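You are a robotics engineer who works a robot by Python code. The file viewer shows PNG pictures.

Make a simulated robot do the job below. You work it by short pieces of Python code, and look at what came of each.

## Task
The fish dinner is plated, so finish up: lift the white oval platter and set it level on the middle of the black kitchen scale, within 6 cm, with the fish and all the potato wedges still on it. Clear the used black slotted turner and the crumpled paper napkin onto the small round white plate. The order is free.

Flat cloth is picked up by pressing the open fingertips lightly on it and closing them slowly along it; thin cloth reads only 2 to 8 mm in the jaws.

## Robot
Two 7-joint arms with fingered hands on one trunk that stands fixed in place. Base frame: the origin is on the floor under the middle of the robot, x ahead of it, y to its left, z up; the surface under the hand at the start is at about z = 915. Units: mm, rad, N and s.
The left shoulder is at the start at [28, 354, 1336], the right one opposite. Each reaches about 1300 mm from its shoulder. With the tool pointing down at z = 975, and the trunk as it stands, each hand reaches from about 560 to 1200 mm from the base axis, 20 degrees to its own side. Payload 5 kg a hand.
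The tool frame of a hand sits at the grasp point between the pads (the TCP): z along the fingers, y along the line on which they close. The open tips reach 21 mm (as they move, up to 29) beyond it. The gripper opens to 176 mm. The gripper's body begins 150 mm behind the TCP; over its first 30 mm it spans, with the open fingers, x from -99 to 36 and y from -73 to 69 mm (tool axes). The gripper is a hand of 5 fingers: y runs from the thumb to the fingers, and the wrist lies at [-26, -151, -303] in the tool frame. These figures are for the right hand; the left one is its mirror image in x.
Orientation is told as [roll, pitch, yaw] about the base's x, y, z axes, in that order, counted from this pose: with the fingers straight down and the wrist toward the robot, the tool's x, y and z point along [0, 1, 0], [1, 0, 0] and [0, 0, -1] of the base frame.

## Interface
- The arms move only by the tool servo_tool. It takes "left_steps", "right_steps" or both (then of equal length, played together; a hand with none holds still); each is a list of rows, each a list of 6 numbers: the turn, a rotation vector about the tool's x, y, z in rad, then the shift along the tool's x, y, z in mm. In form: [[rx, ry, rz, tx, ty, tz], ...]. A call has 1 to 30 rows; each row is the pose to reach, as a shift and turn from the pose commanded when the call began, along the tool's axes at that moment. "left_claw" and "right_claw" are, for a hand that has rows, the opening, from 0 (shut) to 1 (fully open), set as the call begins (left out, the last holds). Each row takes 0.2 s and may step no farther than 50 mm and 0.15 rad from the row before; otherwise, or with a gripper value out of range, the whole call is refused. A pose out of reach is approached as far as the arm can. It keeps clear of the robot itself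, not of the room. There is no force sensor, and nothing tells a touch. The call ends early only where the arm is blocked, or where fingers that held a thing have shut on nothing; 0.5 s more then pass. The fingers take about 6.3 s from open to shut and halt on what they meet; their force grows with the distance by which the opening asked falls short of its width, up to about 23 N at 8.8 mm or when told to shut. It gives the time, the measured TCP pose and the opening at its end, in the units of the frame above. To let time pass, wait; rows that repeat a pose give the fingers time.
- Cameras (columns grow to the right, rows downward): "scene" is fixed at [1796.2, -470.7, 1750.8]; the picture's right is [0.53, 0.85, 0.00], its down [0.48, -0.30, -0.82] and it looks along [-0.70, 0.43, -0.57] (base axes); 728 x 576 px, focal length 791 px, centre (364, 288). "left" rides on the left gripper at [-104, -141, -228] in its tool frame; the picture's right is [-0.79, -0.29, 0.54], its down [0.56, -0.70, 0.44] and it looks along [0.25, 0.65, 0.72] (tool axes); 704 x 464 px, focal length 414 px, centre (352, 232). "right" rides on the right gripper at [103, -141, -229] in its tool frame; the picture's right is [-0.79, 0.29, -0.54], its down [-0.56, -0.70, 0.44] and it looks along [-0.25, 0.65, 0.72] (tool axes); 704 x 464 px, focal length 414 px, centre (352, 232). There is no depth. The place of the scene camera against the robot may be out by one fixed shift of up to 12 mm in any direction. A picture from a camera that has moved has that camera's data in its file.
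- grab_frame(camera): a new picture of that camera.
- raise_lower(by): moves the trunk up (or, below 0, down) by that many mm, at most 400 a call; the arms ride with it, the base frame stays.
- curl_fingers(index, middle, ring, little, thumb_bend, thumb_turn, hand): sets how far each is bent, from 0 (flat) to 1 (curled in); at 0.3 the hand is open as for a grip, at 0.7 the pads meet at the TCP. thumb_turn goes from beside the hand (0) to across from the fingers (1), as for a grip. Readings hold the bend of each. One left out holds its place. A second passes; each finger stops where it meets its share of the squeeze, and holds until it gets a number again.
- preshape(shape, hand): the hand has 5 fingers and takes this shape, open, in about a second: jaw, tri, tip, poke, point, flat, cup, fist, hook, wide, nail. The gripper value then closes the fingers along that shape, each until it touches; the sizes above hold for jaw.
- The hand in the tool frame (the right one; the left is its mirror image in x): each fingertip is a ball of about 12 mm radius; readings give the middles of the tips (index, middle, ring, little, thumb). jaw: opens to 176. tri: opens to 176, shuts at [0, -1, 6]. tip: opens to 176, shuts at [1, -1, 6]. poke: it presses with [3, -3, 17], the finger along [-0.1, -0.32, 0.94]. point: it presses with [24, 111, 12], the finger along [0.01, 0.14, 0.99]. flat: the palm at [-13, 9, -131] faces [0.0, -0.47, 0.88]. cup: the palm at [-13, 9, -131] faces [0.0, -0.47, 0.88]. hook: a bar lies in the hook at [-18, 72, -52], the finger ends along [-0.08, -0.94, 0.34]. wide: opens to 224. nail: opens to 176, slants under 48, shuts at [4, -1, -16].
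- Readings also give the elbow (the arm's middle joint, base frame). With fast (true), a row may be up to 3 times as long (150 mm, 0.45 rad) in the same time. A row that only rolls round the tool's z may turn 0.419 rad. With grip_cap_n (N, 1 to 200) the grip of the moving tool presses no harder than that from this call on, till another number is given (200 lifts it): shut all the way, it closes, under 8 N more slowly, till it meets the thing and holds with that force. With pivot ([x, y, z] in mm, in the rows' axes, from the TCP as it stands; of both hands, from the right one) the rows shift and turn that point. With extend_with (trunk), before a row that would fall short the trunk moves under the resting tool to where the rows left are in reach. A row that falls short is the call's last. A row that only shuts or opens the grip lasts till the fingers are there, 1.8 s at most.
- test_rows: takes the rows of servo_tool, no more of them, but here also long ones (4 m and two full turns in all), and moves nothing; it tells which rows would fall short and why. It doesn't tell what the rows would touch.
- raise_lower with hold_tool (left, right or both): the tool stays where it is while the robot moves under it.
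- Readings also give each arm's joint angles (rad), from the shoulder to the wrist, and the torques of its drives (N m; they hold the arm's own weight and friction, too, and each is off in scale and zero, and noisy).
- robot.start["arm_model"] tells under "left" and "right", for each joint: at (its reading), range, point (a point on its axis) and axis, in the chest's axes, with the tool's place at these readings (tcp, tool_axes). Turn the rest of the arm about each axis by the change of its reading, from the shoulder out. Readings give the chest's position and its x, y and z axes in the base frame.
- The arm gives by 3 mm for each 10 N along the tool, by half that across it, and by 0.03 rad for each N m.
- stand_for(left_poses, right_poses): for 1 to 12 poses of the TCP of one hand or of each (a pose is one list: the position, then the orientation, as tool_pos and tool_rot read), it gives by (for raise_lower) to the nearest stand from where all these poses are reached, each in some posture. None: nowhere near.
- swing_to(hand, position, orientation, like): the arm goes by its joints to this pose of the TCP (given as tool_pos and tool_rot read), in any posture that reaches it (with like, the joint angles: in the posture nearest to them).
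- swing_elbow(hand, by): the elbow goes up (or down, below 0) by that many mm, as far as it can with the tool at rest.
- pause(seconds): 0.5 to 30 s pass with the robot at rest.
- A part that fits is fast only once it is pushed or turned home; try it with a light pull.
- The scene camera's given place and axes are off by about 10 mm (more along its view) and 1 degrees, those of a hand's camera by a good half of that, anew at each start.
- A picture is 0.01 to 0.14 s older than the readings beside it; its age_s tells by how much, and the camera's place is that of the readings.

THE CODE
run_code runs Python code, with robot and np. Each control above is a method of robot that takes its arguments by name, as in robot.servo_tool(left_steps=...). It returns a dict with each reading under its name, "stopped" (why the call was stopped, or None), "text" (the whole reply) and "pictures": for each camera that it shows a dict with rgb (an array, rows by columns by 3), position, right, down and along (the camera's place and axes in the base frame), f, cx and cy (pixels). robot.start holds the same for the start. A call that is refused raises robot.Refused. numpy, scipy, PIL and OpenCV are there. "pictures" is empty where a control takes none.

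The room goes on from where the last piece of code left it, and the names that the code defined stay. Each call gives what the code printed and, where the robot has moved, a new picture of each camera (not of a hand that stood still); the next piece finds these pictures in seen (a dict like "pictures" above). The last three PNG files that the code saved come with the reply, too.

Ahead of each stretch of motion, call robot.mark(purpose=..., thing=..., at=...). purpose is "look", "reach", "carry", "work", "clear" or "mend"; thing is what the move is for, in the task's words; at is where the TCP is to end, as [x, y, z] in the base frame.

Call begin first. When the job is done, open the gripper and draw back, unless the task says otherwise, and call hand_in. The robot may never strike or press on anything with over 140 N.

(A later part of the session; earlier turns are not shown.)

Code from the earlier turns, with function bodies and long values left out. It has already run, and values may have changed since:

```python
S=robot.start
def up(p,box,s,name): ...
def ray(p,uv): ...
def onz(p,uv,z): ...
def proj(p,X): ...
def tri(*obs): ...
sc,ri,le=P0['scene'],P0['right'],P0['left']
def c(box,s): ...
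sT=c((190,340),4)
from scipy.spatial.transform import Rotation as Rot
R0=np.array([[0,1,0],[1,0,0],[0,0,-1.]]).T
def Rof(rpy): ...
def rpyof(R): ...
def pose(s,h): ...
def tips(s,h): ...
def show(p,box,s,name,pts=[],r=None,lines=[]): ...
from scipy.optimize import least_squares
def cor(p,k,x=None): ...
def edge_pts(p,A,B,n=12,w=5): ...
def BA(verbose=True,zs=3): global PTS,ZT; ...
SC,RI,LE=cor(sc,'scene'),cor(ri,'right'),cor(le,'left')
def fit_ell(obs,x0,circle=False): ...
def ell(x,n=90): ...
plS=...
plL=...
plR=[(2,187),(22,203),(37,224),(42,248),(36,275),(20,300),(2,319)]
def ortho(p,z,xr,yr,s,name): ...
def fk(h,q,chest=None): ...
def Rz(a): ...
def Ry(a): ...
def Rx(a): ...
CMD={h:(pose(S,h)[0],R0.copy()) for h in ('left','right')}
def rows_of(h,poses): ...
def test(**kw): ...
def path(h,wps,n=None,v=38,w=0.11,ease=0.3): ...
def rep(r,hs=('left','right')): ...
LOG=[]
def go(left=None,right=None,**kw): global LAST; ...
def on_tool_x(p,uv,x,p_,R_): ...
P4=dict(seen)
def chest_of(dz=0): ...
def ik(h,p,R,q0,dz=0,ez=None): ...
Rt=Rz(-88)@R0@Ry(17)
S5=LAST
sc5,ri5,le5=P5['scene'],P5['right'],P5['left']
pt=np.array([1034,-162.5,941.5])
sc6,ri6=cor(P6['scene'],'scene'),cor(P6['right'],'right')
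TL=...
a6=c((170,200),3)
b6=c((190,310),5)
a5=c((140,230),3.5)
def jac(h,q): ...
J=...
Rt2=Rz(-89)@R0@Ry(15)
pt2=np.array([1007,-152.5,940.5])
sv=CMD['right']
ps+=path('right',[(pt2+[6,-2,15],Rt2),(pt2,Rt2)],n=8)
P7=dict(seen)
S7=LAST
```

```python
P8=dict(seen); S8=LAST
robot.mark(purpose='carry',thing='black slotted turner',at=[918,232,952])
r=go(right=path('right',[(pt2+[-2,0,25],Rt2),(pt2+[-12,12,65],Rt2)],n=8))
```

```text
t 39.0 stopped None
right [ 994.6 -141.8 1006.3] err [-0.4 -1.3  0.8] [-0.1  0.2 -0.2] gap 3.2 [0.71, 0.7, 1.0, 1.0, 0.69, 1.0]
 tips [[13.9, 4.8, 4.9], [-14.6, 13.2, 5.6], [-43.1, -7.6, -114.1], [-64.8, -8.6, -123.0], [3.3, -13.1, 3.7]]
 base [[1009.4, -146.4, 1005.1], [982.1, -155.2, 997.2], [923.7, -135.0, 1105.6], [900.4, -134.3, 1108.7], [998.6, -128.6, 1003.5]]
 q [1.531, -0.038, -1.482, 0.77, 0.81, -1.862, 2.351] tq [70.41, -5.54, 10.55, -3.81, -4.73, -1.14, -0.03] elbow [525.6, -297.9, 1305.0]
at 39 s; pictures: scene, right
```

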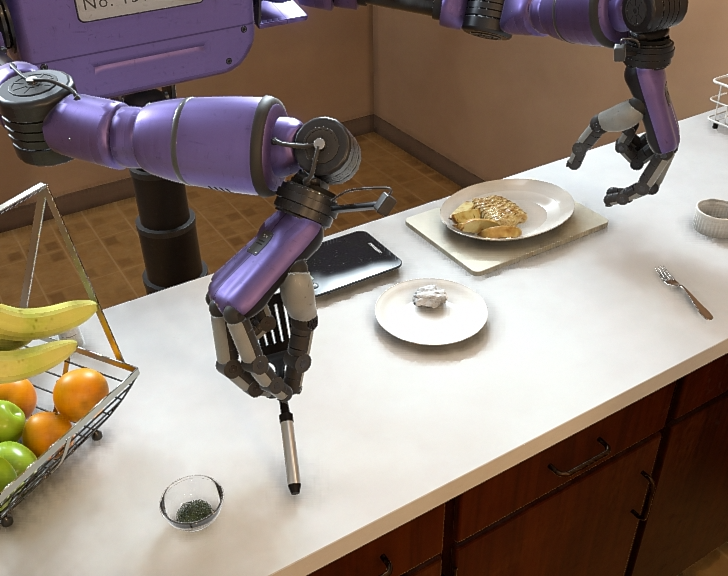

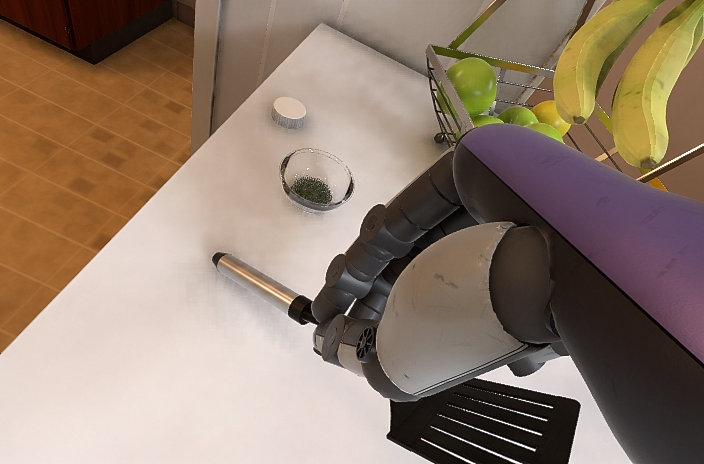

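```python
P9=dict(seen); S9=LAST
sc9,ri9=cor(P9['scene'],'scene'),cor(P9['right'],'right')
show(ri9,(170,200,600,464),3,'a.png',list(tips(S9,'right')[[0,1,4]]),12)
show(sc9,(190,280,370,510),5,'b.png',tips(S9,'right')[[0,1,4]],12)
show(cor(P7['right'],'right'),(140,200,420,420),4.5,'c.png',list(tips(S7,'right')[[0,1,4]]),12,lines=[[[975,-149.7,z],[1035,-154.2,z]] for z in (916,926,936,946)])
```

```text
at 39 s; pictures: a.png, b.png, c.png
```

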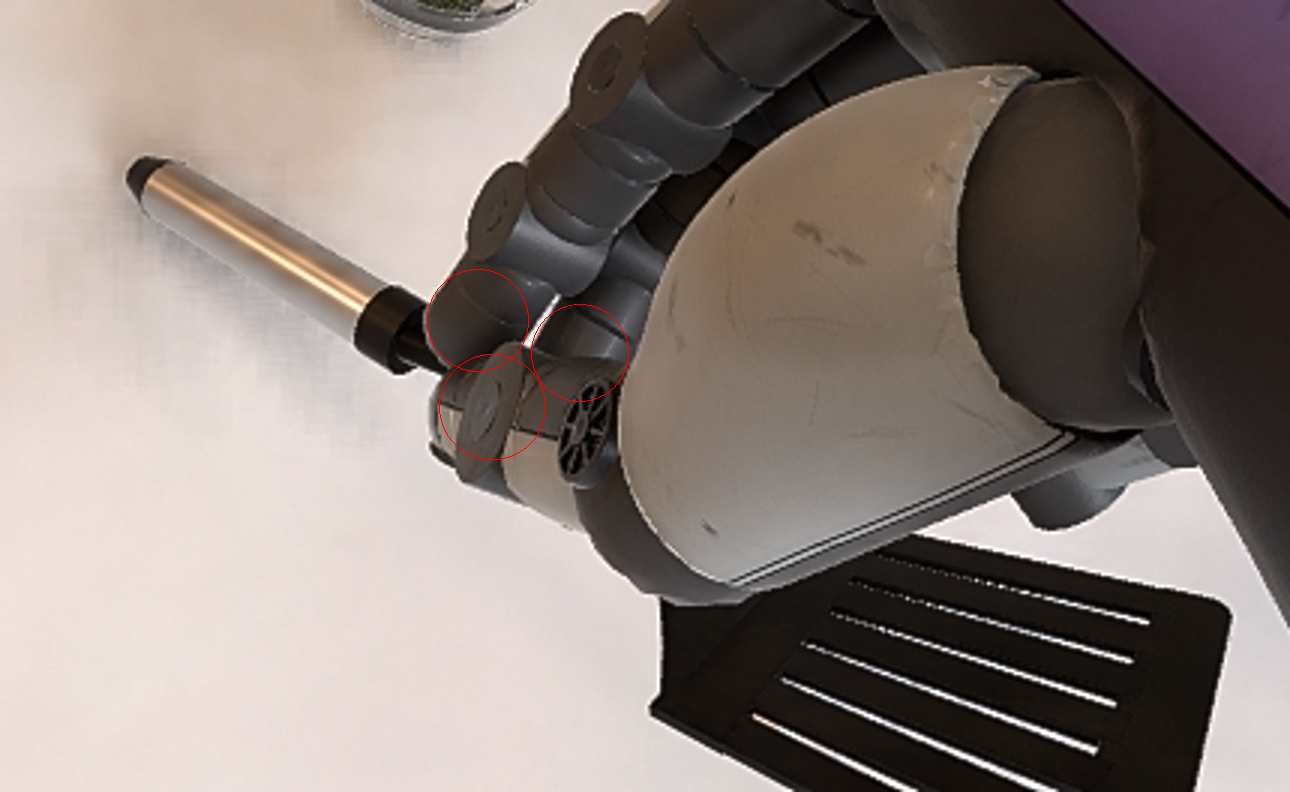

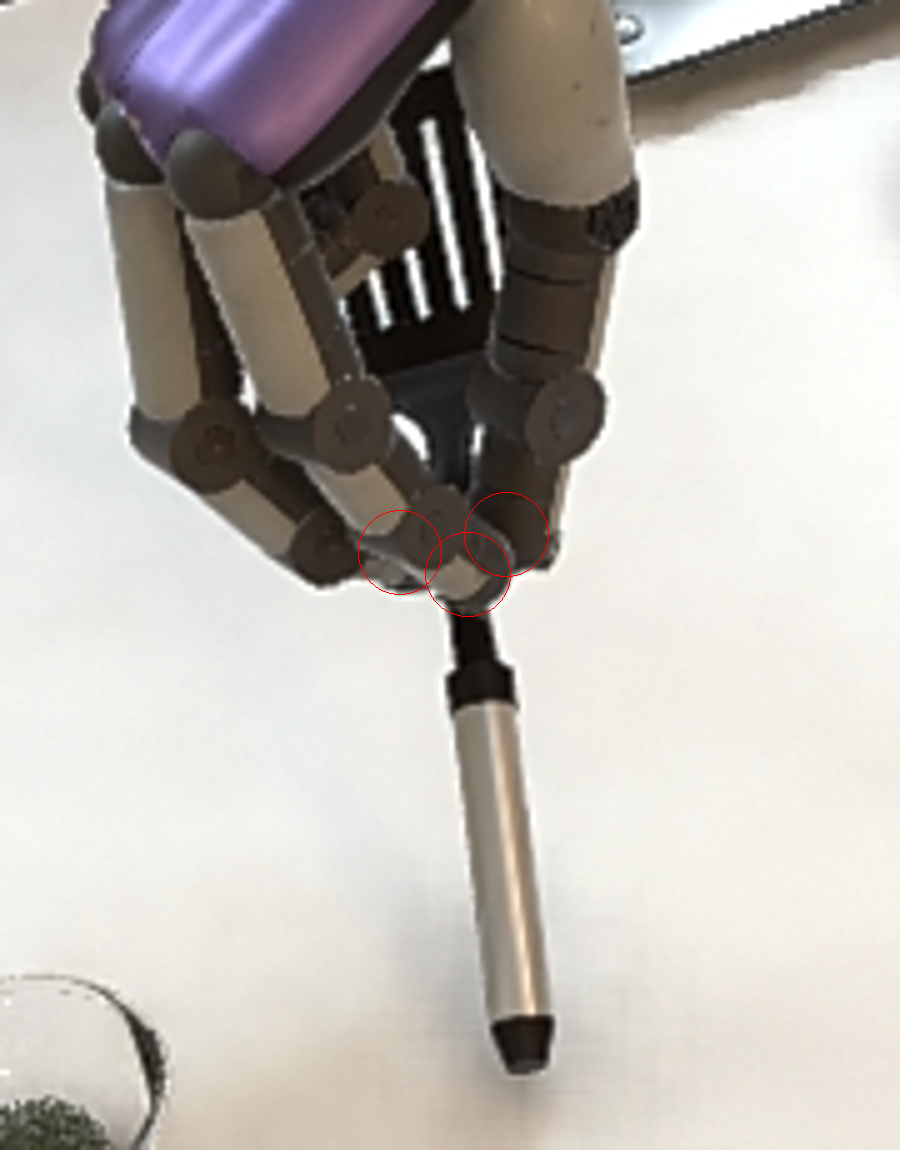

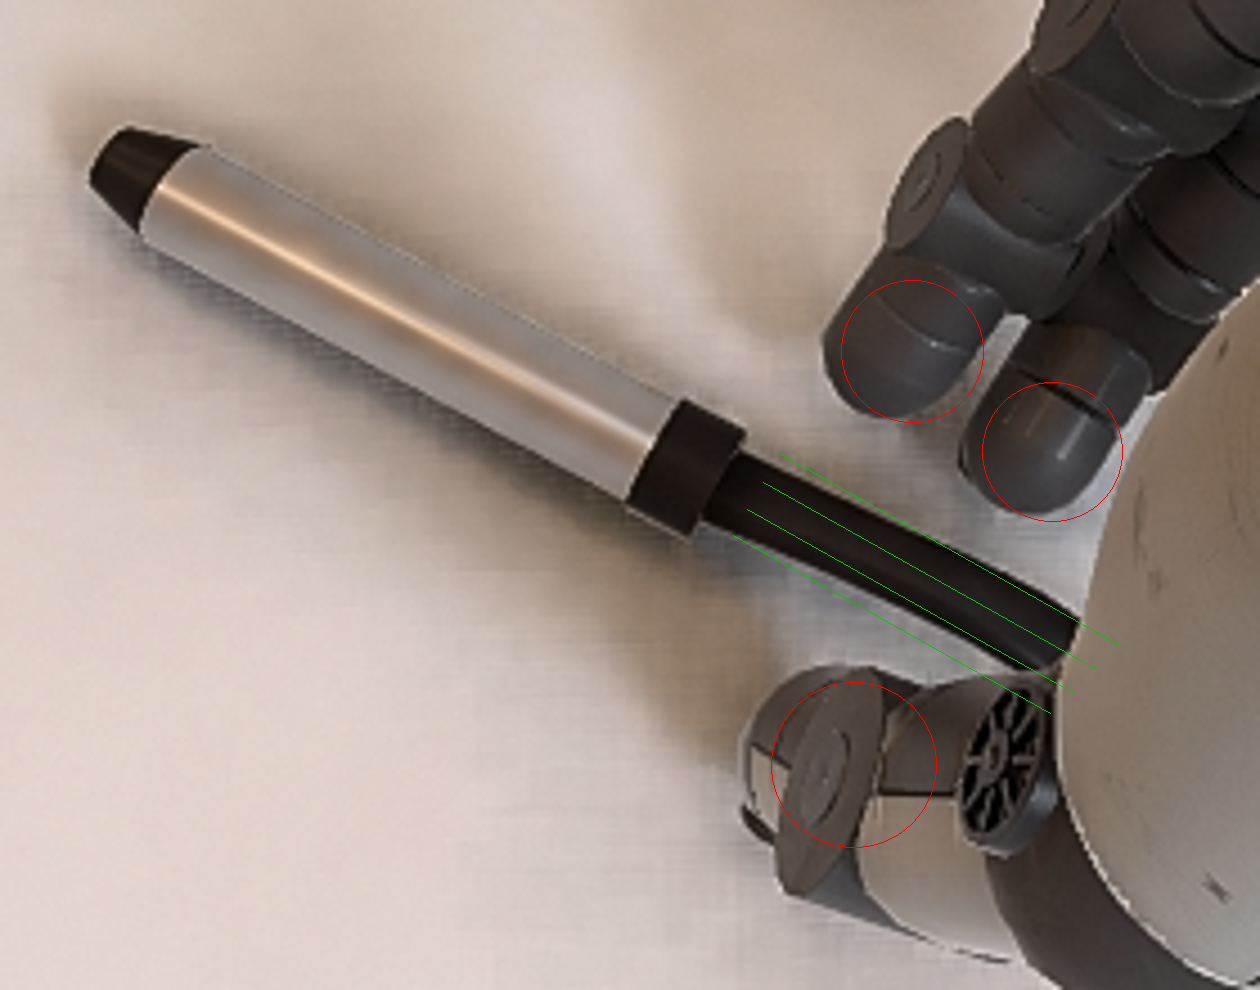

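```python
a9=c((170,200),3); b9=c((190,280),5)
E9=tri((ri9,a9(140,172)),(sc9,b9(526,1065))); M9=tri((ri9,a9(166,186)),(sc9,b9(521,1022))); C9=tri((ri9,a9(380,318)),(sc9,b9(483,710)))
print(E9,M9,C9); d=E9[0]-C9[0]; print(np.linalg.norm(d),np.degrees(np.arctan2(d[1],d[0])),np.degrees(np.arcsin(d[2]/np.linalg.norm(d))))
for u in [(1148,620),(1131,660),(1115,703),(1097,749)]: print(tri((ri9,a9(*u)),(sc9,b9(427,122))))
for u in [(832,612),(805,643),(782,680),(754,716)]: print(tri((ri9,a9(*u)),(sc9,b9(462,307))))
p=robot.grab_frame(camera='scene')['pictures']['scene']; up(p,(190,280,370,510),5,'b.png')
print('basket corner',tri((ri9,(431,47)),(cor(ri5,'right'),(452,68)),(RI,(535,441))))
```

```text
(array([1113.4, -188.1,  926.8]), [0.1, 0.1]) (array([1103.5, -184.3,  932.3]), [0.1, 0.1]) (array([1029.6, -154.1,  972.6]), [0.6, 0.6])
101.36054152696614 -22.07289009601569 -26.87846001845593
(array([ 897.4, -100.5, 1083.2]), [5.8, 5.8])
(array([ 892.9,  -97.4, 1076.9]), [3.5, 3.5])
(array([ 888. ,  -93.9, 1070.1]), [1.0, 1.0])
(array([ 882.8,  -90. , 1062.9]), [1.7, 1.7])
(array([ 923.7, -105.2, 1028.8]), [2.4, 2.4])
(array([ 922.5, -101.8, 1023.6]), [1.3, 1.3])
(array([ 920.2,  -97.8, 1017.7]), [4.9, 4.9])
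(array([ 919. ,  -93.7, 1012.6]), [9.0, 9.0])
basket corner (array([1021.6, -553. , 1024.1]), [2.6, 1.9, 2.5])
at 39 s; pictures: b.png
```

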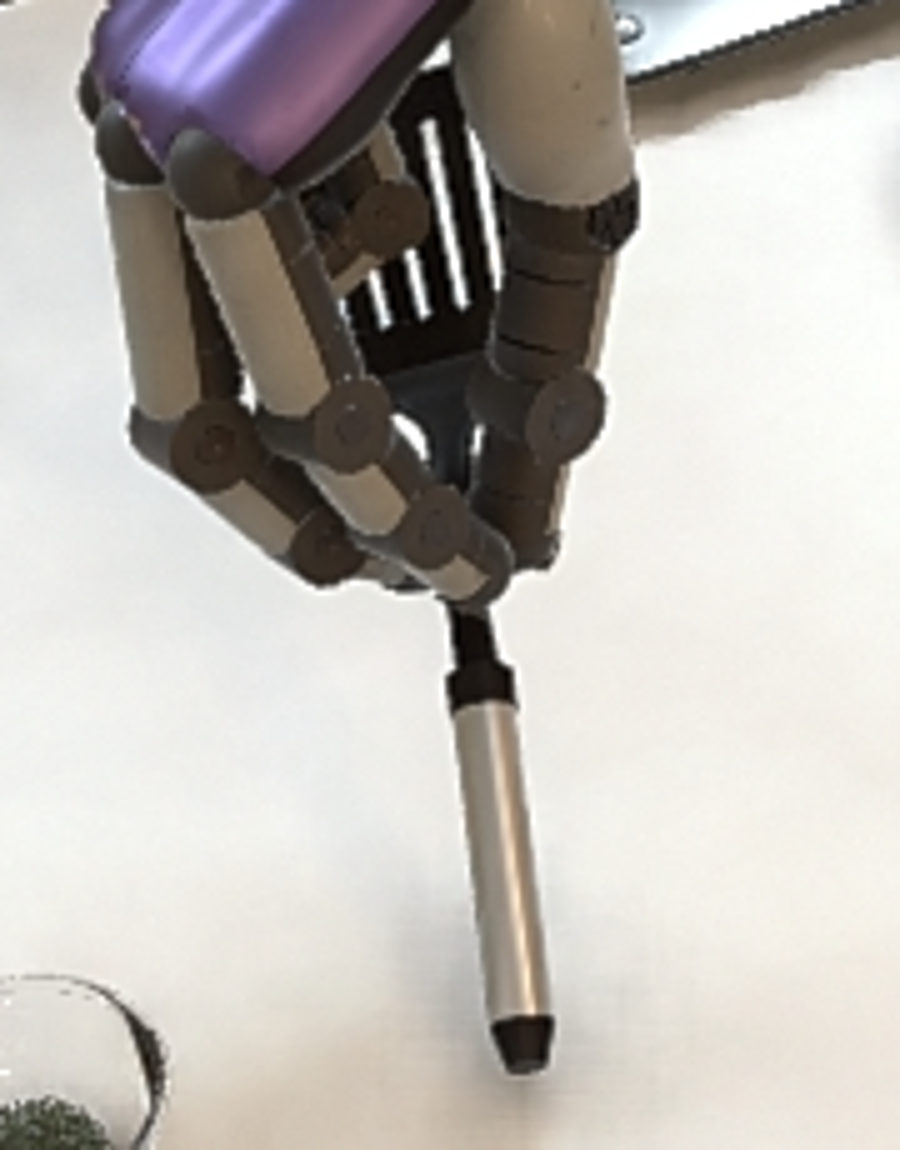

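```python
piv=np.array([990,-138.5,993.]); dh=np.array([np.cos(np.radians(-22)),np.sin(np.radians(-22)),0]); ax=np.cross(dh,[0,0,1])
Q=Rot.from_rotvec(ax*np.radians(24)).as_matrix(); print(Q@d)
p9,R9=CMD['right']; pivT=R9.T@(piv-pose(S9,'right')[0])
Q2=Rz(12)@Q; Rl=Q2@R9; pv2=np.array([985,-105,972.]); pl_=pv2-Rl@pivT
print(pl_,Rl.round(2).tolist(),'wrist',pl_+Rl@[-26,-151,-303],'cam',pl_+Rl@[103,-141,-229],'end',pv2+Q2@(E9[0]-piv))
for nm,v in [('mid',S9['right_fingertips'][1]),('mDIP',[-17,38,-13]),('mPIP',[-18,63,-53]),('rPIP',[-46,15,-60]),('lPIP',[-76,10,-78])]: print(nm,(Rl@(np.array(v)-pivT)))
ps=path('right',[(pl_,Rl)],n=10); print(test(right=ps))
assert 'short' not in test(right=ps)
r=go(right=ps)
```

```text
[ 93.8 -38.   -5.1]
[ 984.4 -106.2  986.4] [[0.76, 0.19, 0.62], [0.25, -0.97, -0.01], [0.6, 0.16, -0.79]] wrist [ 748.1   35.5 1184.9] cam [ 894.1   57.4 1205.5] end [1131.2 -130.5  965.6]
mid [ -5.7 -17.7   3.4]
mDIP [-14.3 -42.2  20.5]
mPIP [-35.  -66.4  55.3]
rPIP [-69.9 -26.8  36.4]
lPIP [-104.9  -29.4   31.8]
every row is in reach
right fingertips at the last pose, as now bent (base frame): [[998.0, -108.0, 993.0], [979.0, -123.0, 976.0], [878.0, -109.0, 1050.0], [856.0, -113.0, 1044.0], [986.0, -94.0, 984.0]]
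t 41.4 stopped None
right [ 984.1 -108.6  988.3] err [-0.3 -2.4  1.9] [-0.3  0.1  0.2] gap 3.0 [0.71, 0.7, 1.0, 1.0, 0.69, 1.0]
 tips [[14.1, 3.7, 5.3], [-14.6, 13.2, 5.6], [-43.1, -7.6, -114.1], [-64.8, -8.6, -123.0], [1.9, -13.7, 4.4]]
 base [[998.8, -108.6, 993.1], [979.0, -125.1, 977.4], [879.3, -111.2, 1051.1], [857.1, -115.7, 1045.1], [985.6, -94.9, 983.7]]
 q [1.468, 0.113, -1.663, 1.279, 0.515, -1.806, 2.683] tq [68.61, -11.29, 16.51, -7.06, -6.34, -2.01, -0.22] elbow [523.8, -372.0, 1264.0]
at 41 s; pictures: scene, right
```

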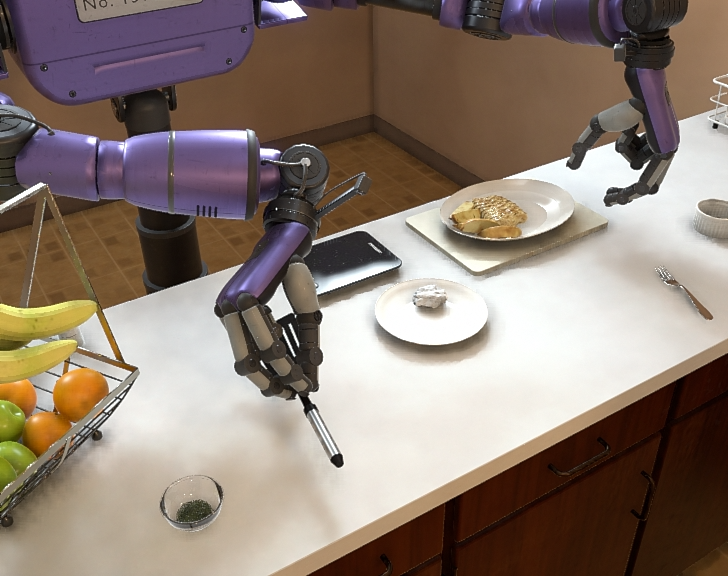

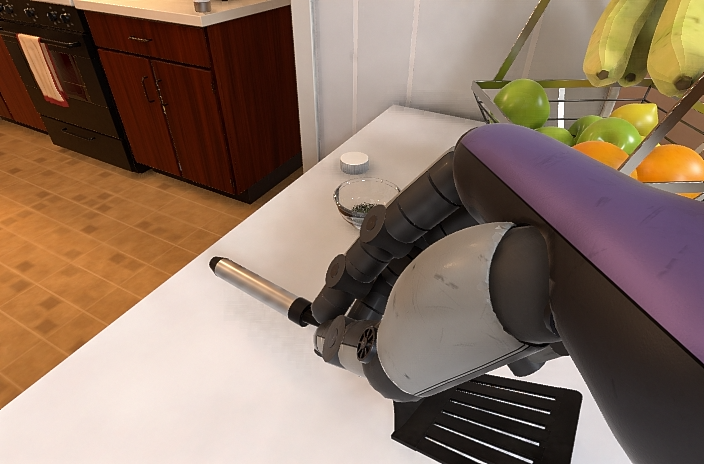

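```python
P10=dict(seen); S10=LAST
sc10,ri10=cor(P10['scene'],'scene'),cor(P10['right'],'right')
# turner model in its own frame (origin: under the heel on the counter, x to the handle)
o_=np.array([964,-158.6,915.9]); A_=Rz(-3.9)
TM={k:A_.T@(v-o_) for k,v in {'end':np.array([1180.3,-174.1,924.8]),'ch':np.array([1078.7,-165.9,931.0]),'bb+':PTS['bb+'],'bb-':PTS['bb-'],'bt+':PTS['bt+'],'bt-':PTS['bt-'],'s+':PTS['s+'],'s-':PTS['s-']}.items()}
TM['s3']=TM['s-']+(TM['s+']-TM['s-'])*3/5
print(TM)
obs=[('end',ri10,(214,262)),('ch',ri10,(296,308)),('bb+',ri10,(391.5,436)),('bt-',ri10,(582,391.5)),('end',sc10,(338.5,464)),('ch',sc10,(310.5,409.5))]
def fitT(obs,x0):
    f=lambda x:np.concatenate([proj(p,x[:3]+Rot.from_euler('xyz',x[3:],degrees=True).as_matrix()@TM[k])-uv for k,p,uv in obs])
    res=least_squares(f,x0); print(res.x,res.fun); return res.x[:3],Rot.from_euler('xyz',res.x[3:],degrees=True).as_matrix()
To,TR=fitT(obs,[920,-95,955,0,0,-10])
def tl(To,TR): return [[To+TR@TM[k] for k in L] for L in (['end','ch'],['bb+','bb-','bt-','bt+','bb+'],['s+','s-'])]
show(ri10,(170,200,600,464),3,'a.png',[To+TR@TM[k] for k in TM],lines=tl(To,TR))
show(sc10,(190,260,370,490),5,'b.png',[To+TR@TM[k] for k in TM],lines=tl(To,TR))
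print('tips in turner frame',(tips(S10,'right')-To)@TR)
```

```text
{'end': array([216.9,  -0.8,   8.9]), 'ch': array([114.9,   0.5,  15.1]), 'bb+': array([ 0.1, 38.8,  3.5]), 'bb-': array([ -0. , -38.8,   3.6]), 'bt+': array([-85.9,  48.5,  33.2]), 'bt-': array([-82.8, -47.2,  33. ]), 's+': array([-69.5,  35.3,  28.2]), 's-': array([-69.6, -34.8,  27.7]), 's3': array([-69.5,   7.2,  28. ])}
[920.2 -94.5 957.5  13.8   0.4  -8.2] [-1.  -1.1 -0.5 -1.9  1.4 -0.1  2.1  1.1  1.5  1.7  2.7  4.2]
tips in turner frame [[ 79.6   6.   35.8]
 [ 62.4 -16.4  25. ]
 [-38.8   0.5  96. ]
 [-60.1  -8.4  91.7]
 [ 64.6  15.   23.8]]
at 41 s; pictures: a.png, b.png
```

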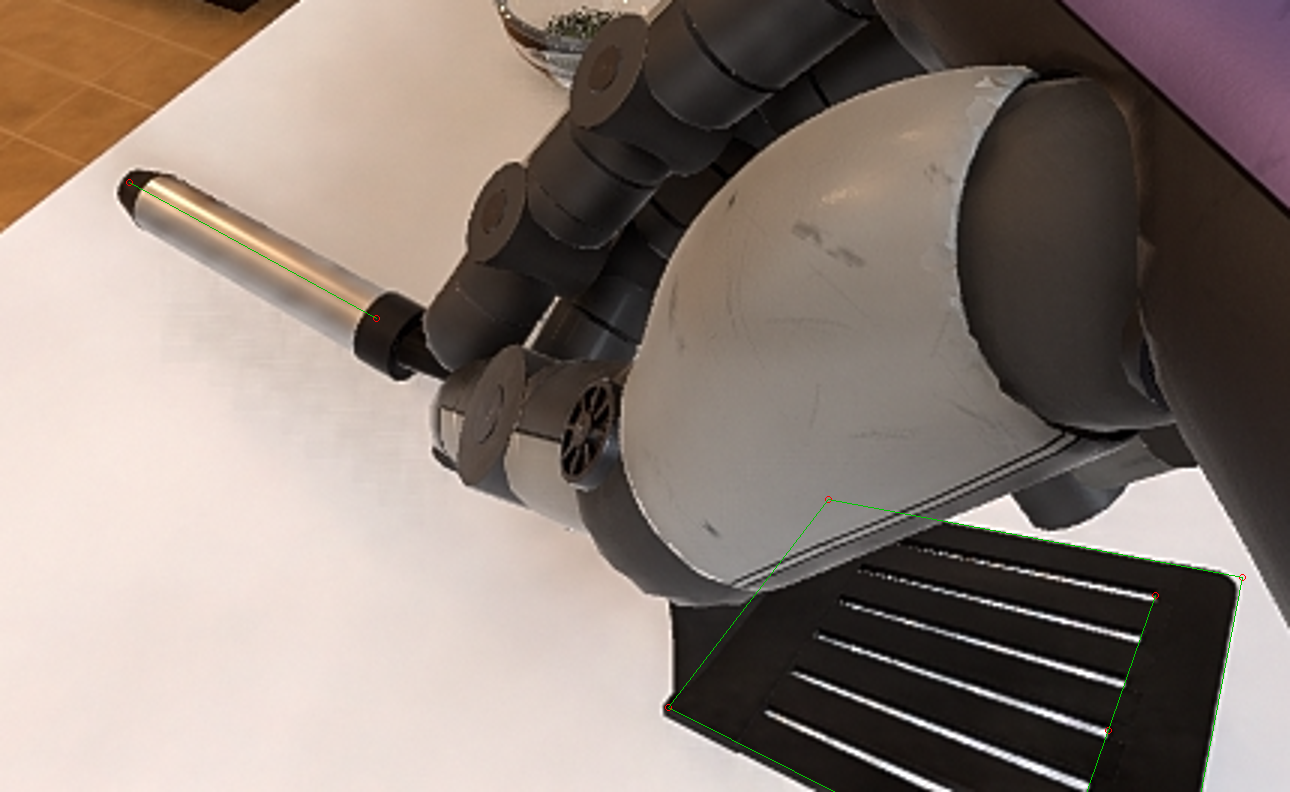

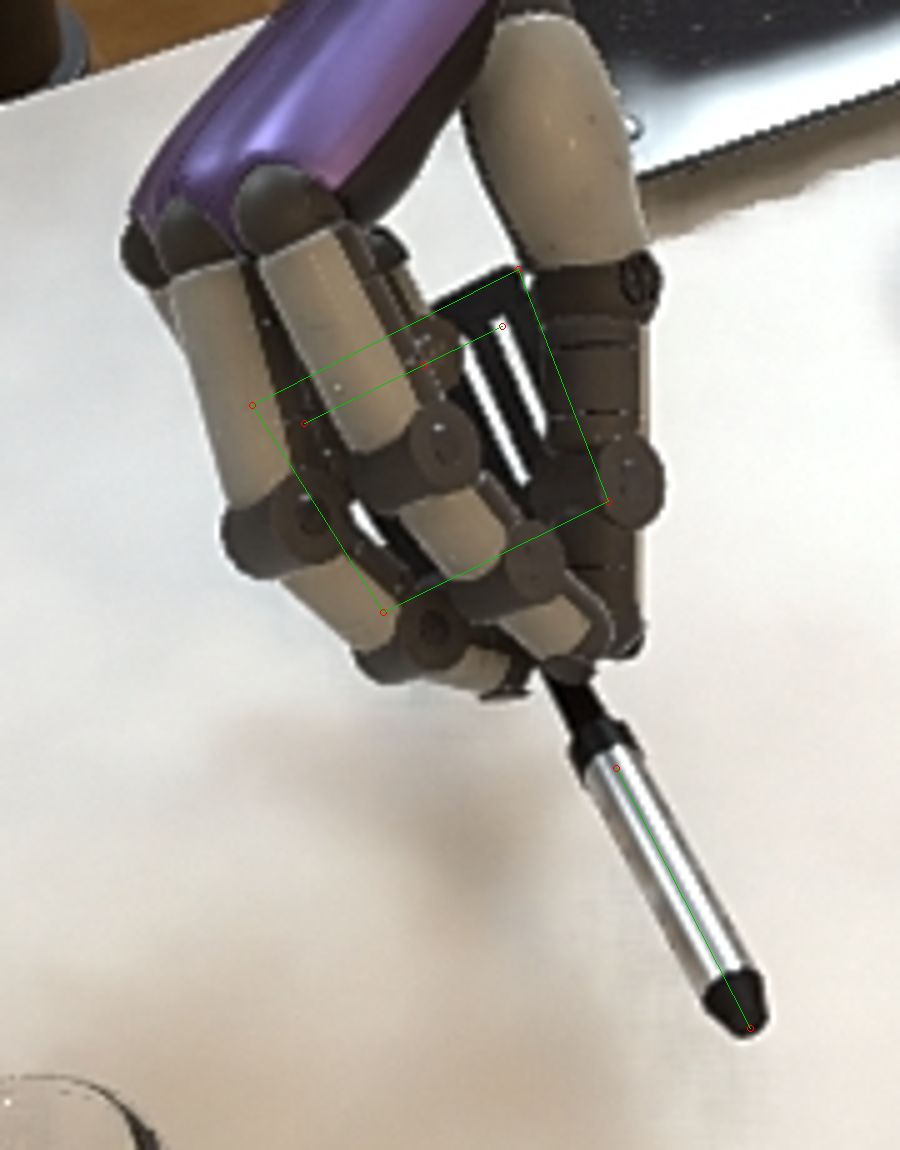

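```python
SC,RI,LE=cor(sc,'scene'),cor(ri,'right'),cor(le,'left')
le4=cor(P4['left'],'left')
pl4=[(400,171),(440,161),(470,160),(520,173),(560,207),(582,250),(589,295),(580,350),(555,400),(510,443),(470,460),(380,460)]
PT,rr=fit_ell([(SC,plS),(LE,plL),(RI,plR),(le4,pl4)],[900,200,935,95,95,0],True);print('plate',PT,rr)
def plate_z(X):
    r_=np.hypot(X[...,0]-PT[0],X[...,1]-PT[1])
    return np.where(r_>PT[3],916,922+(PT[2]-922)*np.clip((r_-52)/(PT[3]-54),0,1)**1.3)
und=np.array([[x,y*(39-x*0.1),-x*0.355] for x in np.linspace(-84,0,85) for y in np.linspace(-1,1,11)]+[[x,0,(210-x)*0.063] for x in np.linspace(100,215,116)])
th=68; base=np.r_[PT[:2],0]+Rz(th)@[-55,-20,0]; best=None
for ro in np.arange(-10,10.1,.5):
    for pi in np.arange(-8,8.1,.5):
        Rr=Rot.from_euler('xyz',[ro,pi,th],degrees=True).as_matrix(); X=base+und@Rr.T; z=(plate_z(X)-X[:,2]).max(); h=z+(Rr@[85,0,14])[2]
        if best is None or h<best[0]: best=(h,ro,pi,z,Rr)
print(best[:4])
pm,Rm=pose(S10,'right'); Rrel=TR.T@Rm; prel=TR.T@(pm-To)
def hand_for(o,Rr): return o+Rr@prel,Rr@Rrel
Tf=(base+[0,0,best[3]],best[4]); Hf=hand_for(*Tf); print(Hf[0],'wrist',Hf[0]+Hf[1]@[-26,-151,-303],'cam',Hf[0]+Hf[1]@[103,-141,-229])
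E=lambda *a:Rot.from_euler('xyz',a,degrees=True).as_matrix()
ps=path('right',[hand_for(np.array([905,20,962.]),E(4,-2,30)),hand_for(Tf[0]+[4,-12,30],E(best[1],best[2],th-3)),hand_for(Tf[0]+[0,0,13],Tf[1])],n=20)
tx=test(right=ps); print(tx); assert 'short' not in tx
robot.mark(purpose='carry',thing='black slotted turner',at=Hf[0].tolist())
r=go(right=ps)
```

```text
plate [883.1 202.6 936.3  99.9  99.9  -0. ] [-0.   0.  -1.  -1.2  0.6  1.7 -0.3 -0.8 -1.8 -1.8 -0.5  1.1  1.3  0.3 -0.6 -1.8 -1.8 -2.8 -0.  -1.1 -0.8 -0.1  0.7  0.4  0.4  0.6  0.8 -0.2 -0.9
 -0.6  0.4  0.6  1.2  0.7  0.  -0.2  1.2  0.6 -0.2  0.1  0.9  0.3 -0.1 -0.   0.2  1.1  1.6  0.9  1.1]
(np.float64(944.3231748170109), np.float64(-5.0), np.float64(-2.0), np.float64(927.418487792527))
[899.9 205.4 960.8] wrist [ 649.8   25.2 1103.1] cam [ 658.2  173.6 1114.3]
every row is in reach
right fingertips at the last pose, as now bent (base frame): [[902.0, 219.0, 979.0], [917.0, 195.0, 969.0], [856.0, 107.0, 1035.0], [857.0, 85.0, 1031.0], [888.0, 209.0, 966.0]]
t 45.9 stopped None
right [900.4 205.6 975.9] err [0.5 0.2 2.1] [-0.1 -0.2  0.1] gap 2.4 [0.71, 0.7, 1.0, 1.0, 0.69, 1.0]
 tips [[14.6, 3.5, 3.6], [-14.6, 13.2, 5.6], [-43.1, -7.6, -114.1], [-64.8, -8.6, -123.0], [0.6, -15.9, 5.2]]
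 base [[901.5, 219.8, 981.8], [917.8, 196.0, 971.0], [857.6, 108.6, 1036.6], [858.3, 85.5, 1032.4], [888.4, 209.1, 964.8]]
 q [1.546, 0.145, -1.936, 1.529, 0.051, -0.897, 2.332] tq [59.98, -6.29, 24.75, -8.09, -5.84, -1.31, -0.16] elbow [525.1, -393.0, 1297.0]
at 46 s; pictures: scene, right
```

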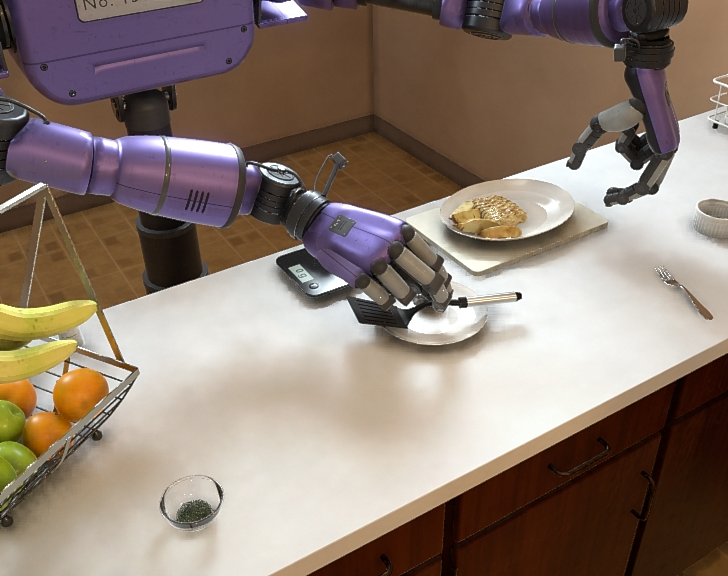

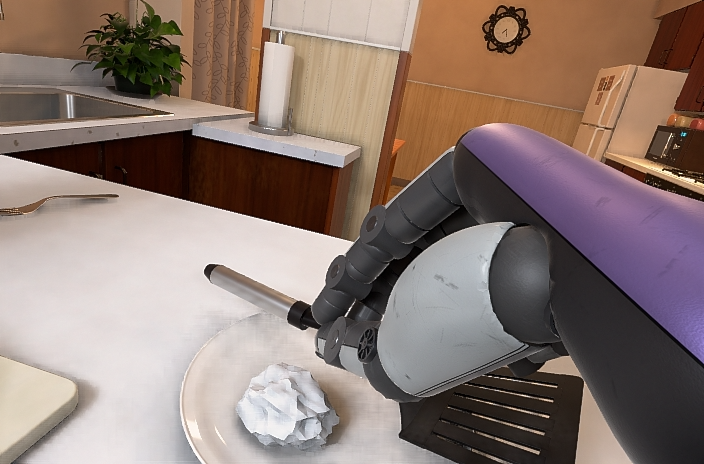

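```python
P11=dict(seen); S11=LAST
sc11,ri11=cor(P11['scene'],'scene'),cor(P11['right'],'right')
obs=[('end',ri11,(208,269)),('ch',ri11,(294,311)),('bb+',ri11,(399,435)),('bt-',ri11,(584,377)),('end',sc11,(521,296)),('ch',sc11,(467,301)),('bb-',sc11,(407,328)),('bt-',sc11,(358,322))]
To,TR=fitT(obs,[880,145,945,0,0,68])
X=To+und@TR.T; cl=X[:,2]-plate_z(X); print('clear blade',cl[:935].min(),'handle',cl[935:].min())
dz=float(np.clip(min(cl[:935].min(),cl[935:].min()),6,16)); print(dz)
r=go(right=path('right',[(CMD['right'][0]-[0,0,dz],CMD['right'][1])],n=4))
```

```text
[884.9 140.2 944.2  -8.1  -0.   70.6] [-0.8  0.1 -0.4 -0.9  0.4  0.   1.3  0.8  0.9  1.  -0.6  0.6  1.3 -0.3  2.1 -0.2]
clear blade 14.918428425919387 handle 11.304971766041717
11.304971766041717
t 46.8 stopped None
right [900.4 204.5 963.6] err [ 0.5 -0.9  1.1] [-0.  -0.3  0.1] gap 1.4 [0.72, 0.7, 1.0, 1.0, 0.69, 1.0]
 tips [[13.1, 3.7, 3.8], [-14.6, 13.2, 5.6], [-43.1, -7.6, -114.1], [-64.8, -8.6, -123.0], [-0.4, -15.0, 4.8]]
 base [[902.1, 217.6, 968.8], [917.8, 194.9, 958.8], [857.4, 107.4, 1024.1], [858.1, 84.4, 1019.9], [889.2, 207.0, 952.8]]
 q [1.525, 0.145, -1.932, 1.518, 0.028, -0.895, 2.335] tq [60.93, -7.39, 23.66, -9.2, -5.75, -1.69, -0.2] elbow [522.8, -389.2, 1283.7]
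at 47 s; pictures: scene, right
```

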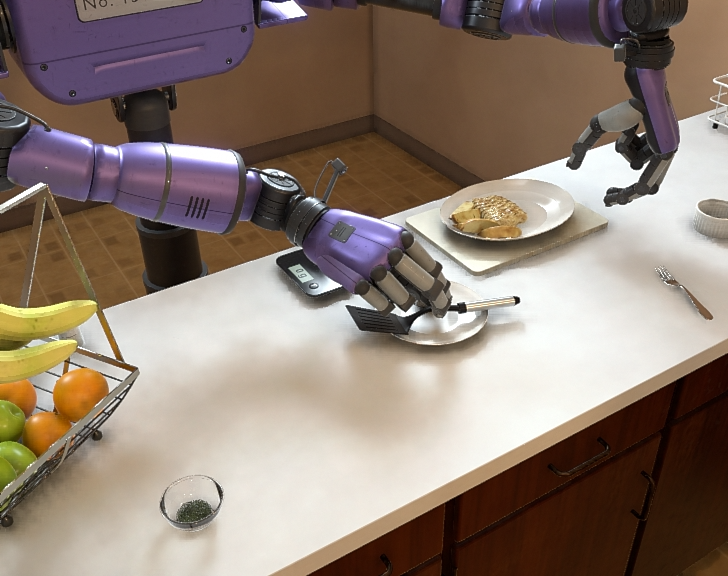

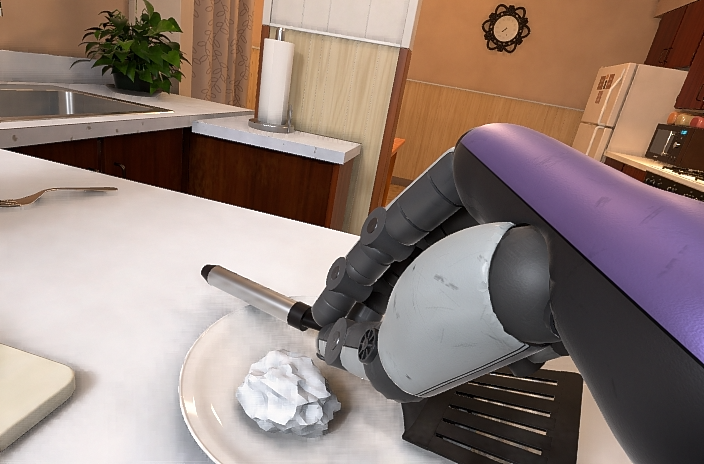

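```python
robot.mark(purpose='clear',thing='black slotted turner',at=(CMD['right'][0]+[-10,0,80]).tolist())
r=go(right=[(CMD['right'][0]-[0,0,2],CMD['right'][1])]*4,right_claw=0.14)
```

```text
t 48.1 stopped None
right [898.8 204.  961.5] err [-1.1 -1.4  1. ] [-0.3 -0.1  0.1] gap 23.6 [0.65, 0.64, 0.98, 0.97, 0.65, 1.0]
 tips [[15.0, 24.3, 5.8], [-15.6, 24.6, 6.8], [-43.0, -12.1, -103.4], [-64.3, -13.7, -110.0], [0.1, -26.7, 5.8]]
 base [[919.0, 219.5, 975.7], [927.0, 194.0, 960.6], [856.4, 113.0, 1012.5], [857.4, 91.4, 1006.6], [877.6, 207.5, 944.7]]
 q [1.539, 0.138, -1.951, 1.517, 0.038, -0.894, 2.349] tq [64.07, -8.63, 23.48, -9.26, -5.37, -1.0, -0.07] elbow [526.9, -390.2, 1292.0]
at 48 s; pictures: scene, right
```

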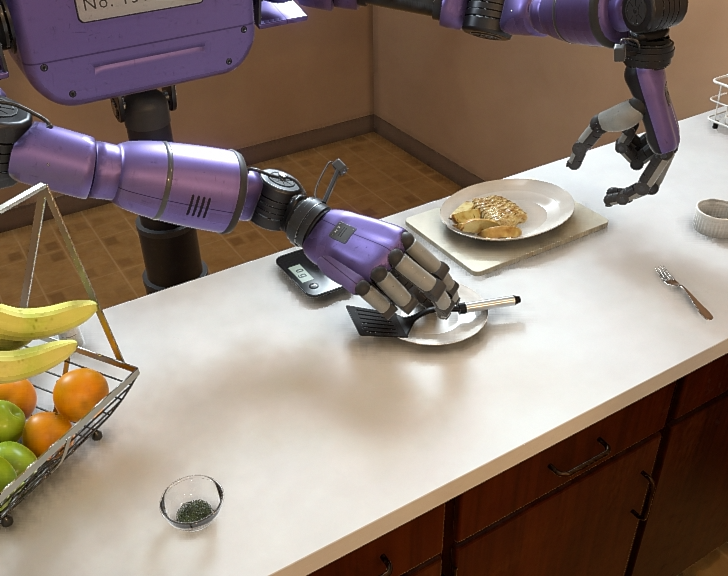

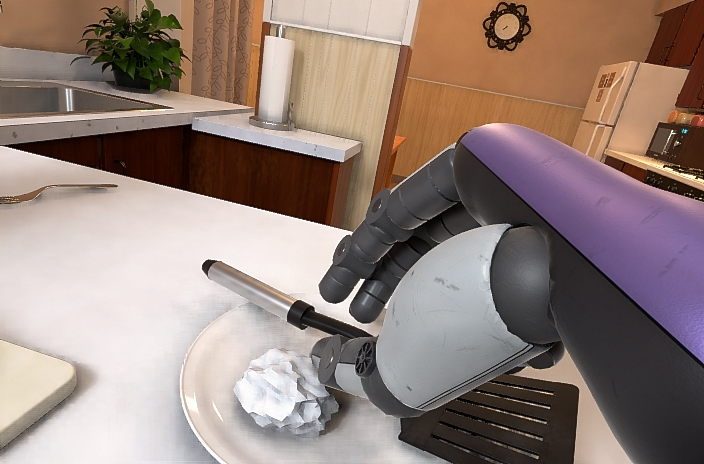

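```python
robot.mark(purpose='clear',thing='black slotted turner',at=(CMD['right'][0]+[0,0,140]).tolist())
r=robot.raise_lower(by=140,hold_tool='left'); LAST=r; print(r['text'])
```

```text
time_s: 50.9
left_tool_pos: [809.5, 656.6, 1035.3]
left_tool_rot: [0.005, 0.614, 0.613]
left_finger_gap: 73.7
left_shape: tri
left_bend: [0.53, 0.53, 0.95, 0.96, 0.54, 1.0]
left_fingertips: [[-15.5, 49.1, 6.7], [15.3, 49.6, 7.1], [43.9, -12.4, -98.0], [62.9, -15.3, -108.0], [0.5, -50.6, 5.3]]
left_joint angles: [1.161, 0.841, -0.963, 1.018, 1.161, -1.627, 0.684]
left_joint torques: [69.61, 17.79, 24.83, 12.88, -0.44, 0.86, 0.08]
left_elbow: [358.7, 704.2, 1354.3]
right_tool_pos: [900.1, 205.1, 1100.2]
right_tool_rot: [0.567, -0.488, -0.018]
right_finger_gap: 22.4
right_shape: tri
right_bend: [0.64, 0.64, 0.95, 0.96, 0.65, 1.0]
right_fingertips: [[14.8, 23.4, 6.6], [-14.7, 23.9, 7.2], [-43.3, -13.6, -97.2], [-63.7, -14.0, -108.8], [-0.9, -25.6, 6.4]]
right_joint angles: [0.7, -0.014, -0.85, 1.503, -0.113, -0.846, 1.147]
right_joint torques: [55.87, -35.43, 10.35, 29.88, -2.54, 5.5, -0.34]
right_elbow: [358.1, -319.8, 1107.9]
trunk travel left (down, up): [-634.0, 167.0]
chest position: [24.1, -0.0, 1476.5]
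chest axes: [[0.9998, 0.0001, -0.0202], [-0.0001, 1.0, -0.0002], [0.0202, 0.0002, 0.9998]]
at 51 s; pictures: scene, right
```

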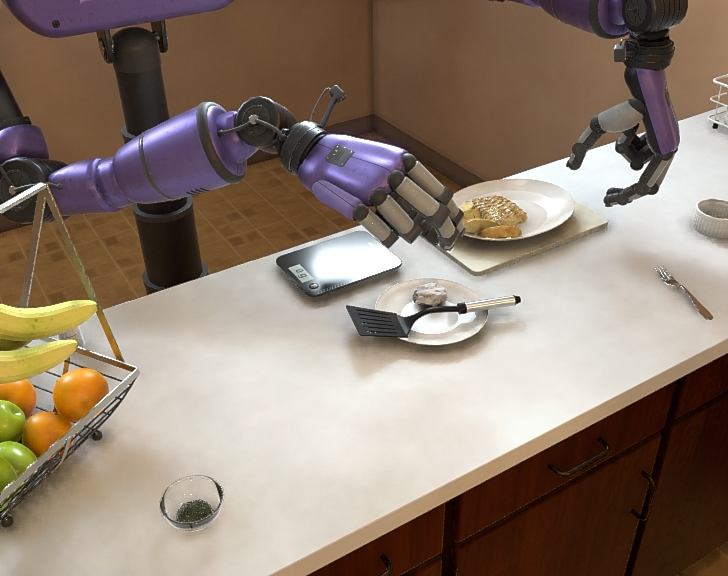

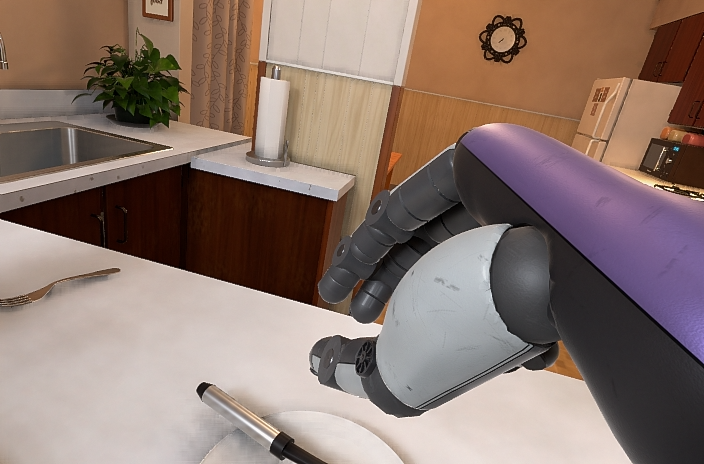

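```python
P12=dict(seen); S12=LAST
CMD['right']=(CMD['right'][0]+[0,0,140],CMD['right'][1]); rep(LAST)
le12=robot.grab_frame(camera='left')['pictures']['left']; sc12=P12['scene']
up(le12,(300,220,704,464),3.2,'a.png')
up(sc12,(265,215,425,325),8,'b.png')
up(P11['right'],(0,150,360,464),3.2,'c.png')
```

```text
t 50.9 stopped None
left [ 809.5  656.6 1035.3] err [-2.5  1.6  0.3] [ 0.1  0.3 -0. ] gap 73.7 [0.53, 0.53, 0.95, 0.96, 0.54, 1.0]
 tips [[-15.5, 49.1, 6.7], [15.3, 49.6, 7.1], [43.9, -12.4, -98.0], [62.9, -15.3, -108.0], [0.5, -50.6, 5.3]]
 base [[848.0, 664.8, 1001.5], [830.5, 690.1, 1001.0], [822.5, 718.8, 1122.7], [814.4, 736.3, 1132.6], [772.9, 631.5, 1060.1]]
 q [1.161, 0.841, -0.963, 1.018, 1.161, -1.627, 0.684] tq [69.61, 17.79, 24.83, 12.88, -0.44, 0.86, 0.08] elbow [358.7, 704.2, 1354.3]
right [ 900.1  205.1 1100.2] err [ 0.2 -0.3 -0.3] [-0.2 -0.   0.1] gap 22.4 [0.64, 0.64, 0.95, 0.96, 0.65, 1.0]
 tips [[14.8, 23.4, 6.6], [-14.7, 23.9, 7.2], [-43.3, -13.6, -97.2], [-63.7, -14.0, -108.8], [-0.9, -25.6, 6.4]]
 base [[919.9, 220.8, 1113.3], [927.6, 196.1, 1099.1], [859.0, 117.1, 1145.7], [858.7, 93.7, 1144.5], [880.3, 208.1, 1083.0]]
 q [0.7, -0.014, -0.85, 1.503, -0.113, -0.846, 1.147] tq [55.87, -35.43, 10.35, 29.88, -2.54, 5.5, -0.34] elbow [358.1, -319.8, 1107.9]
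at 51 s; pictures: a.png, b.png, c.png
```

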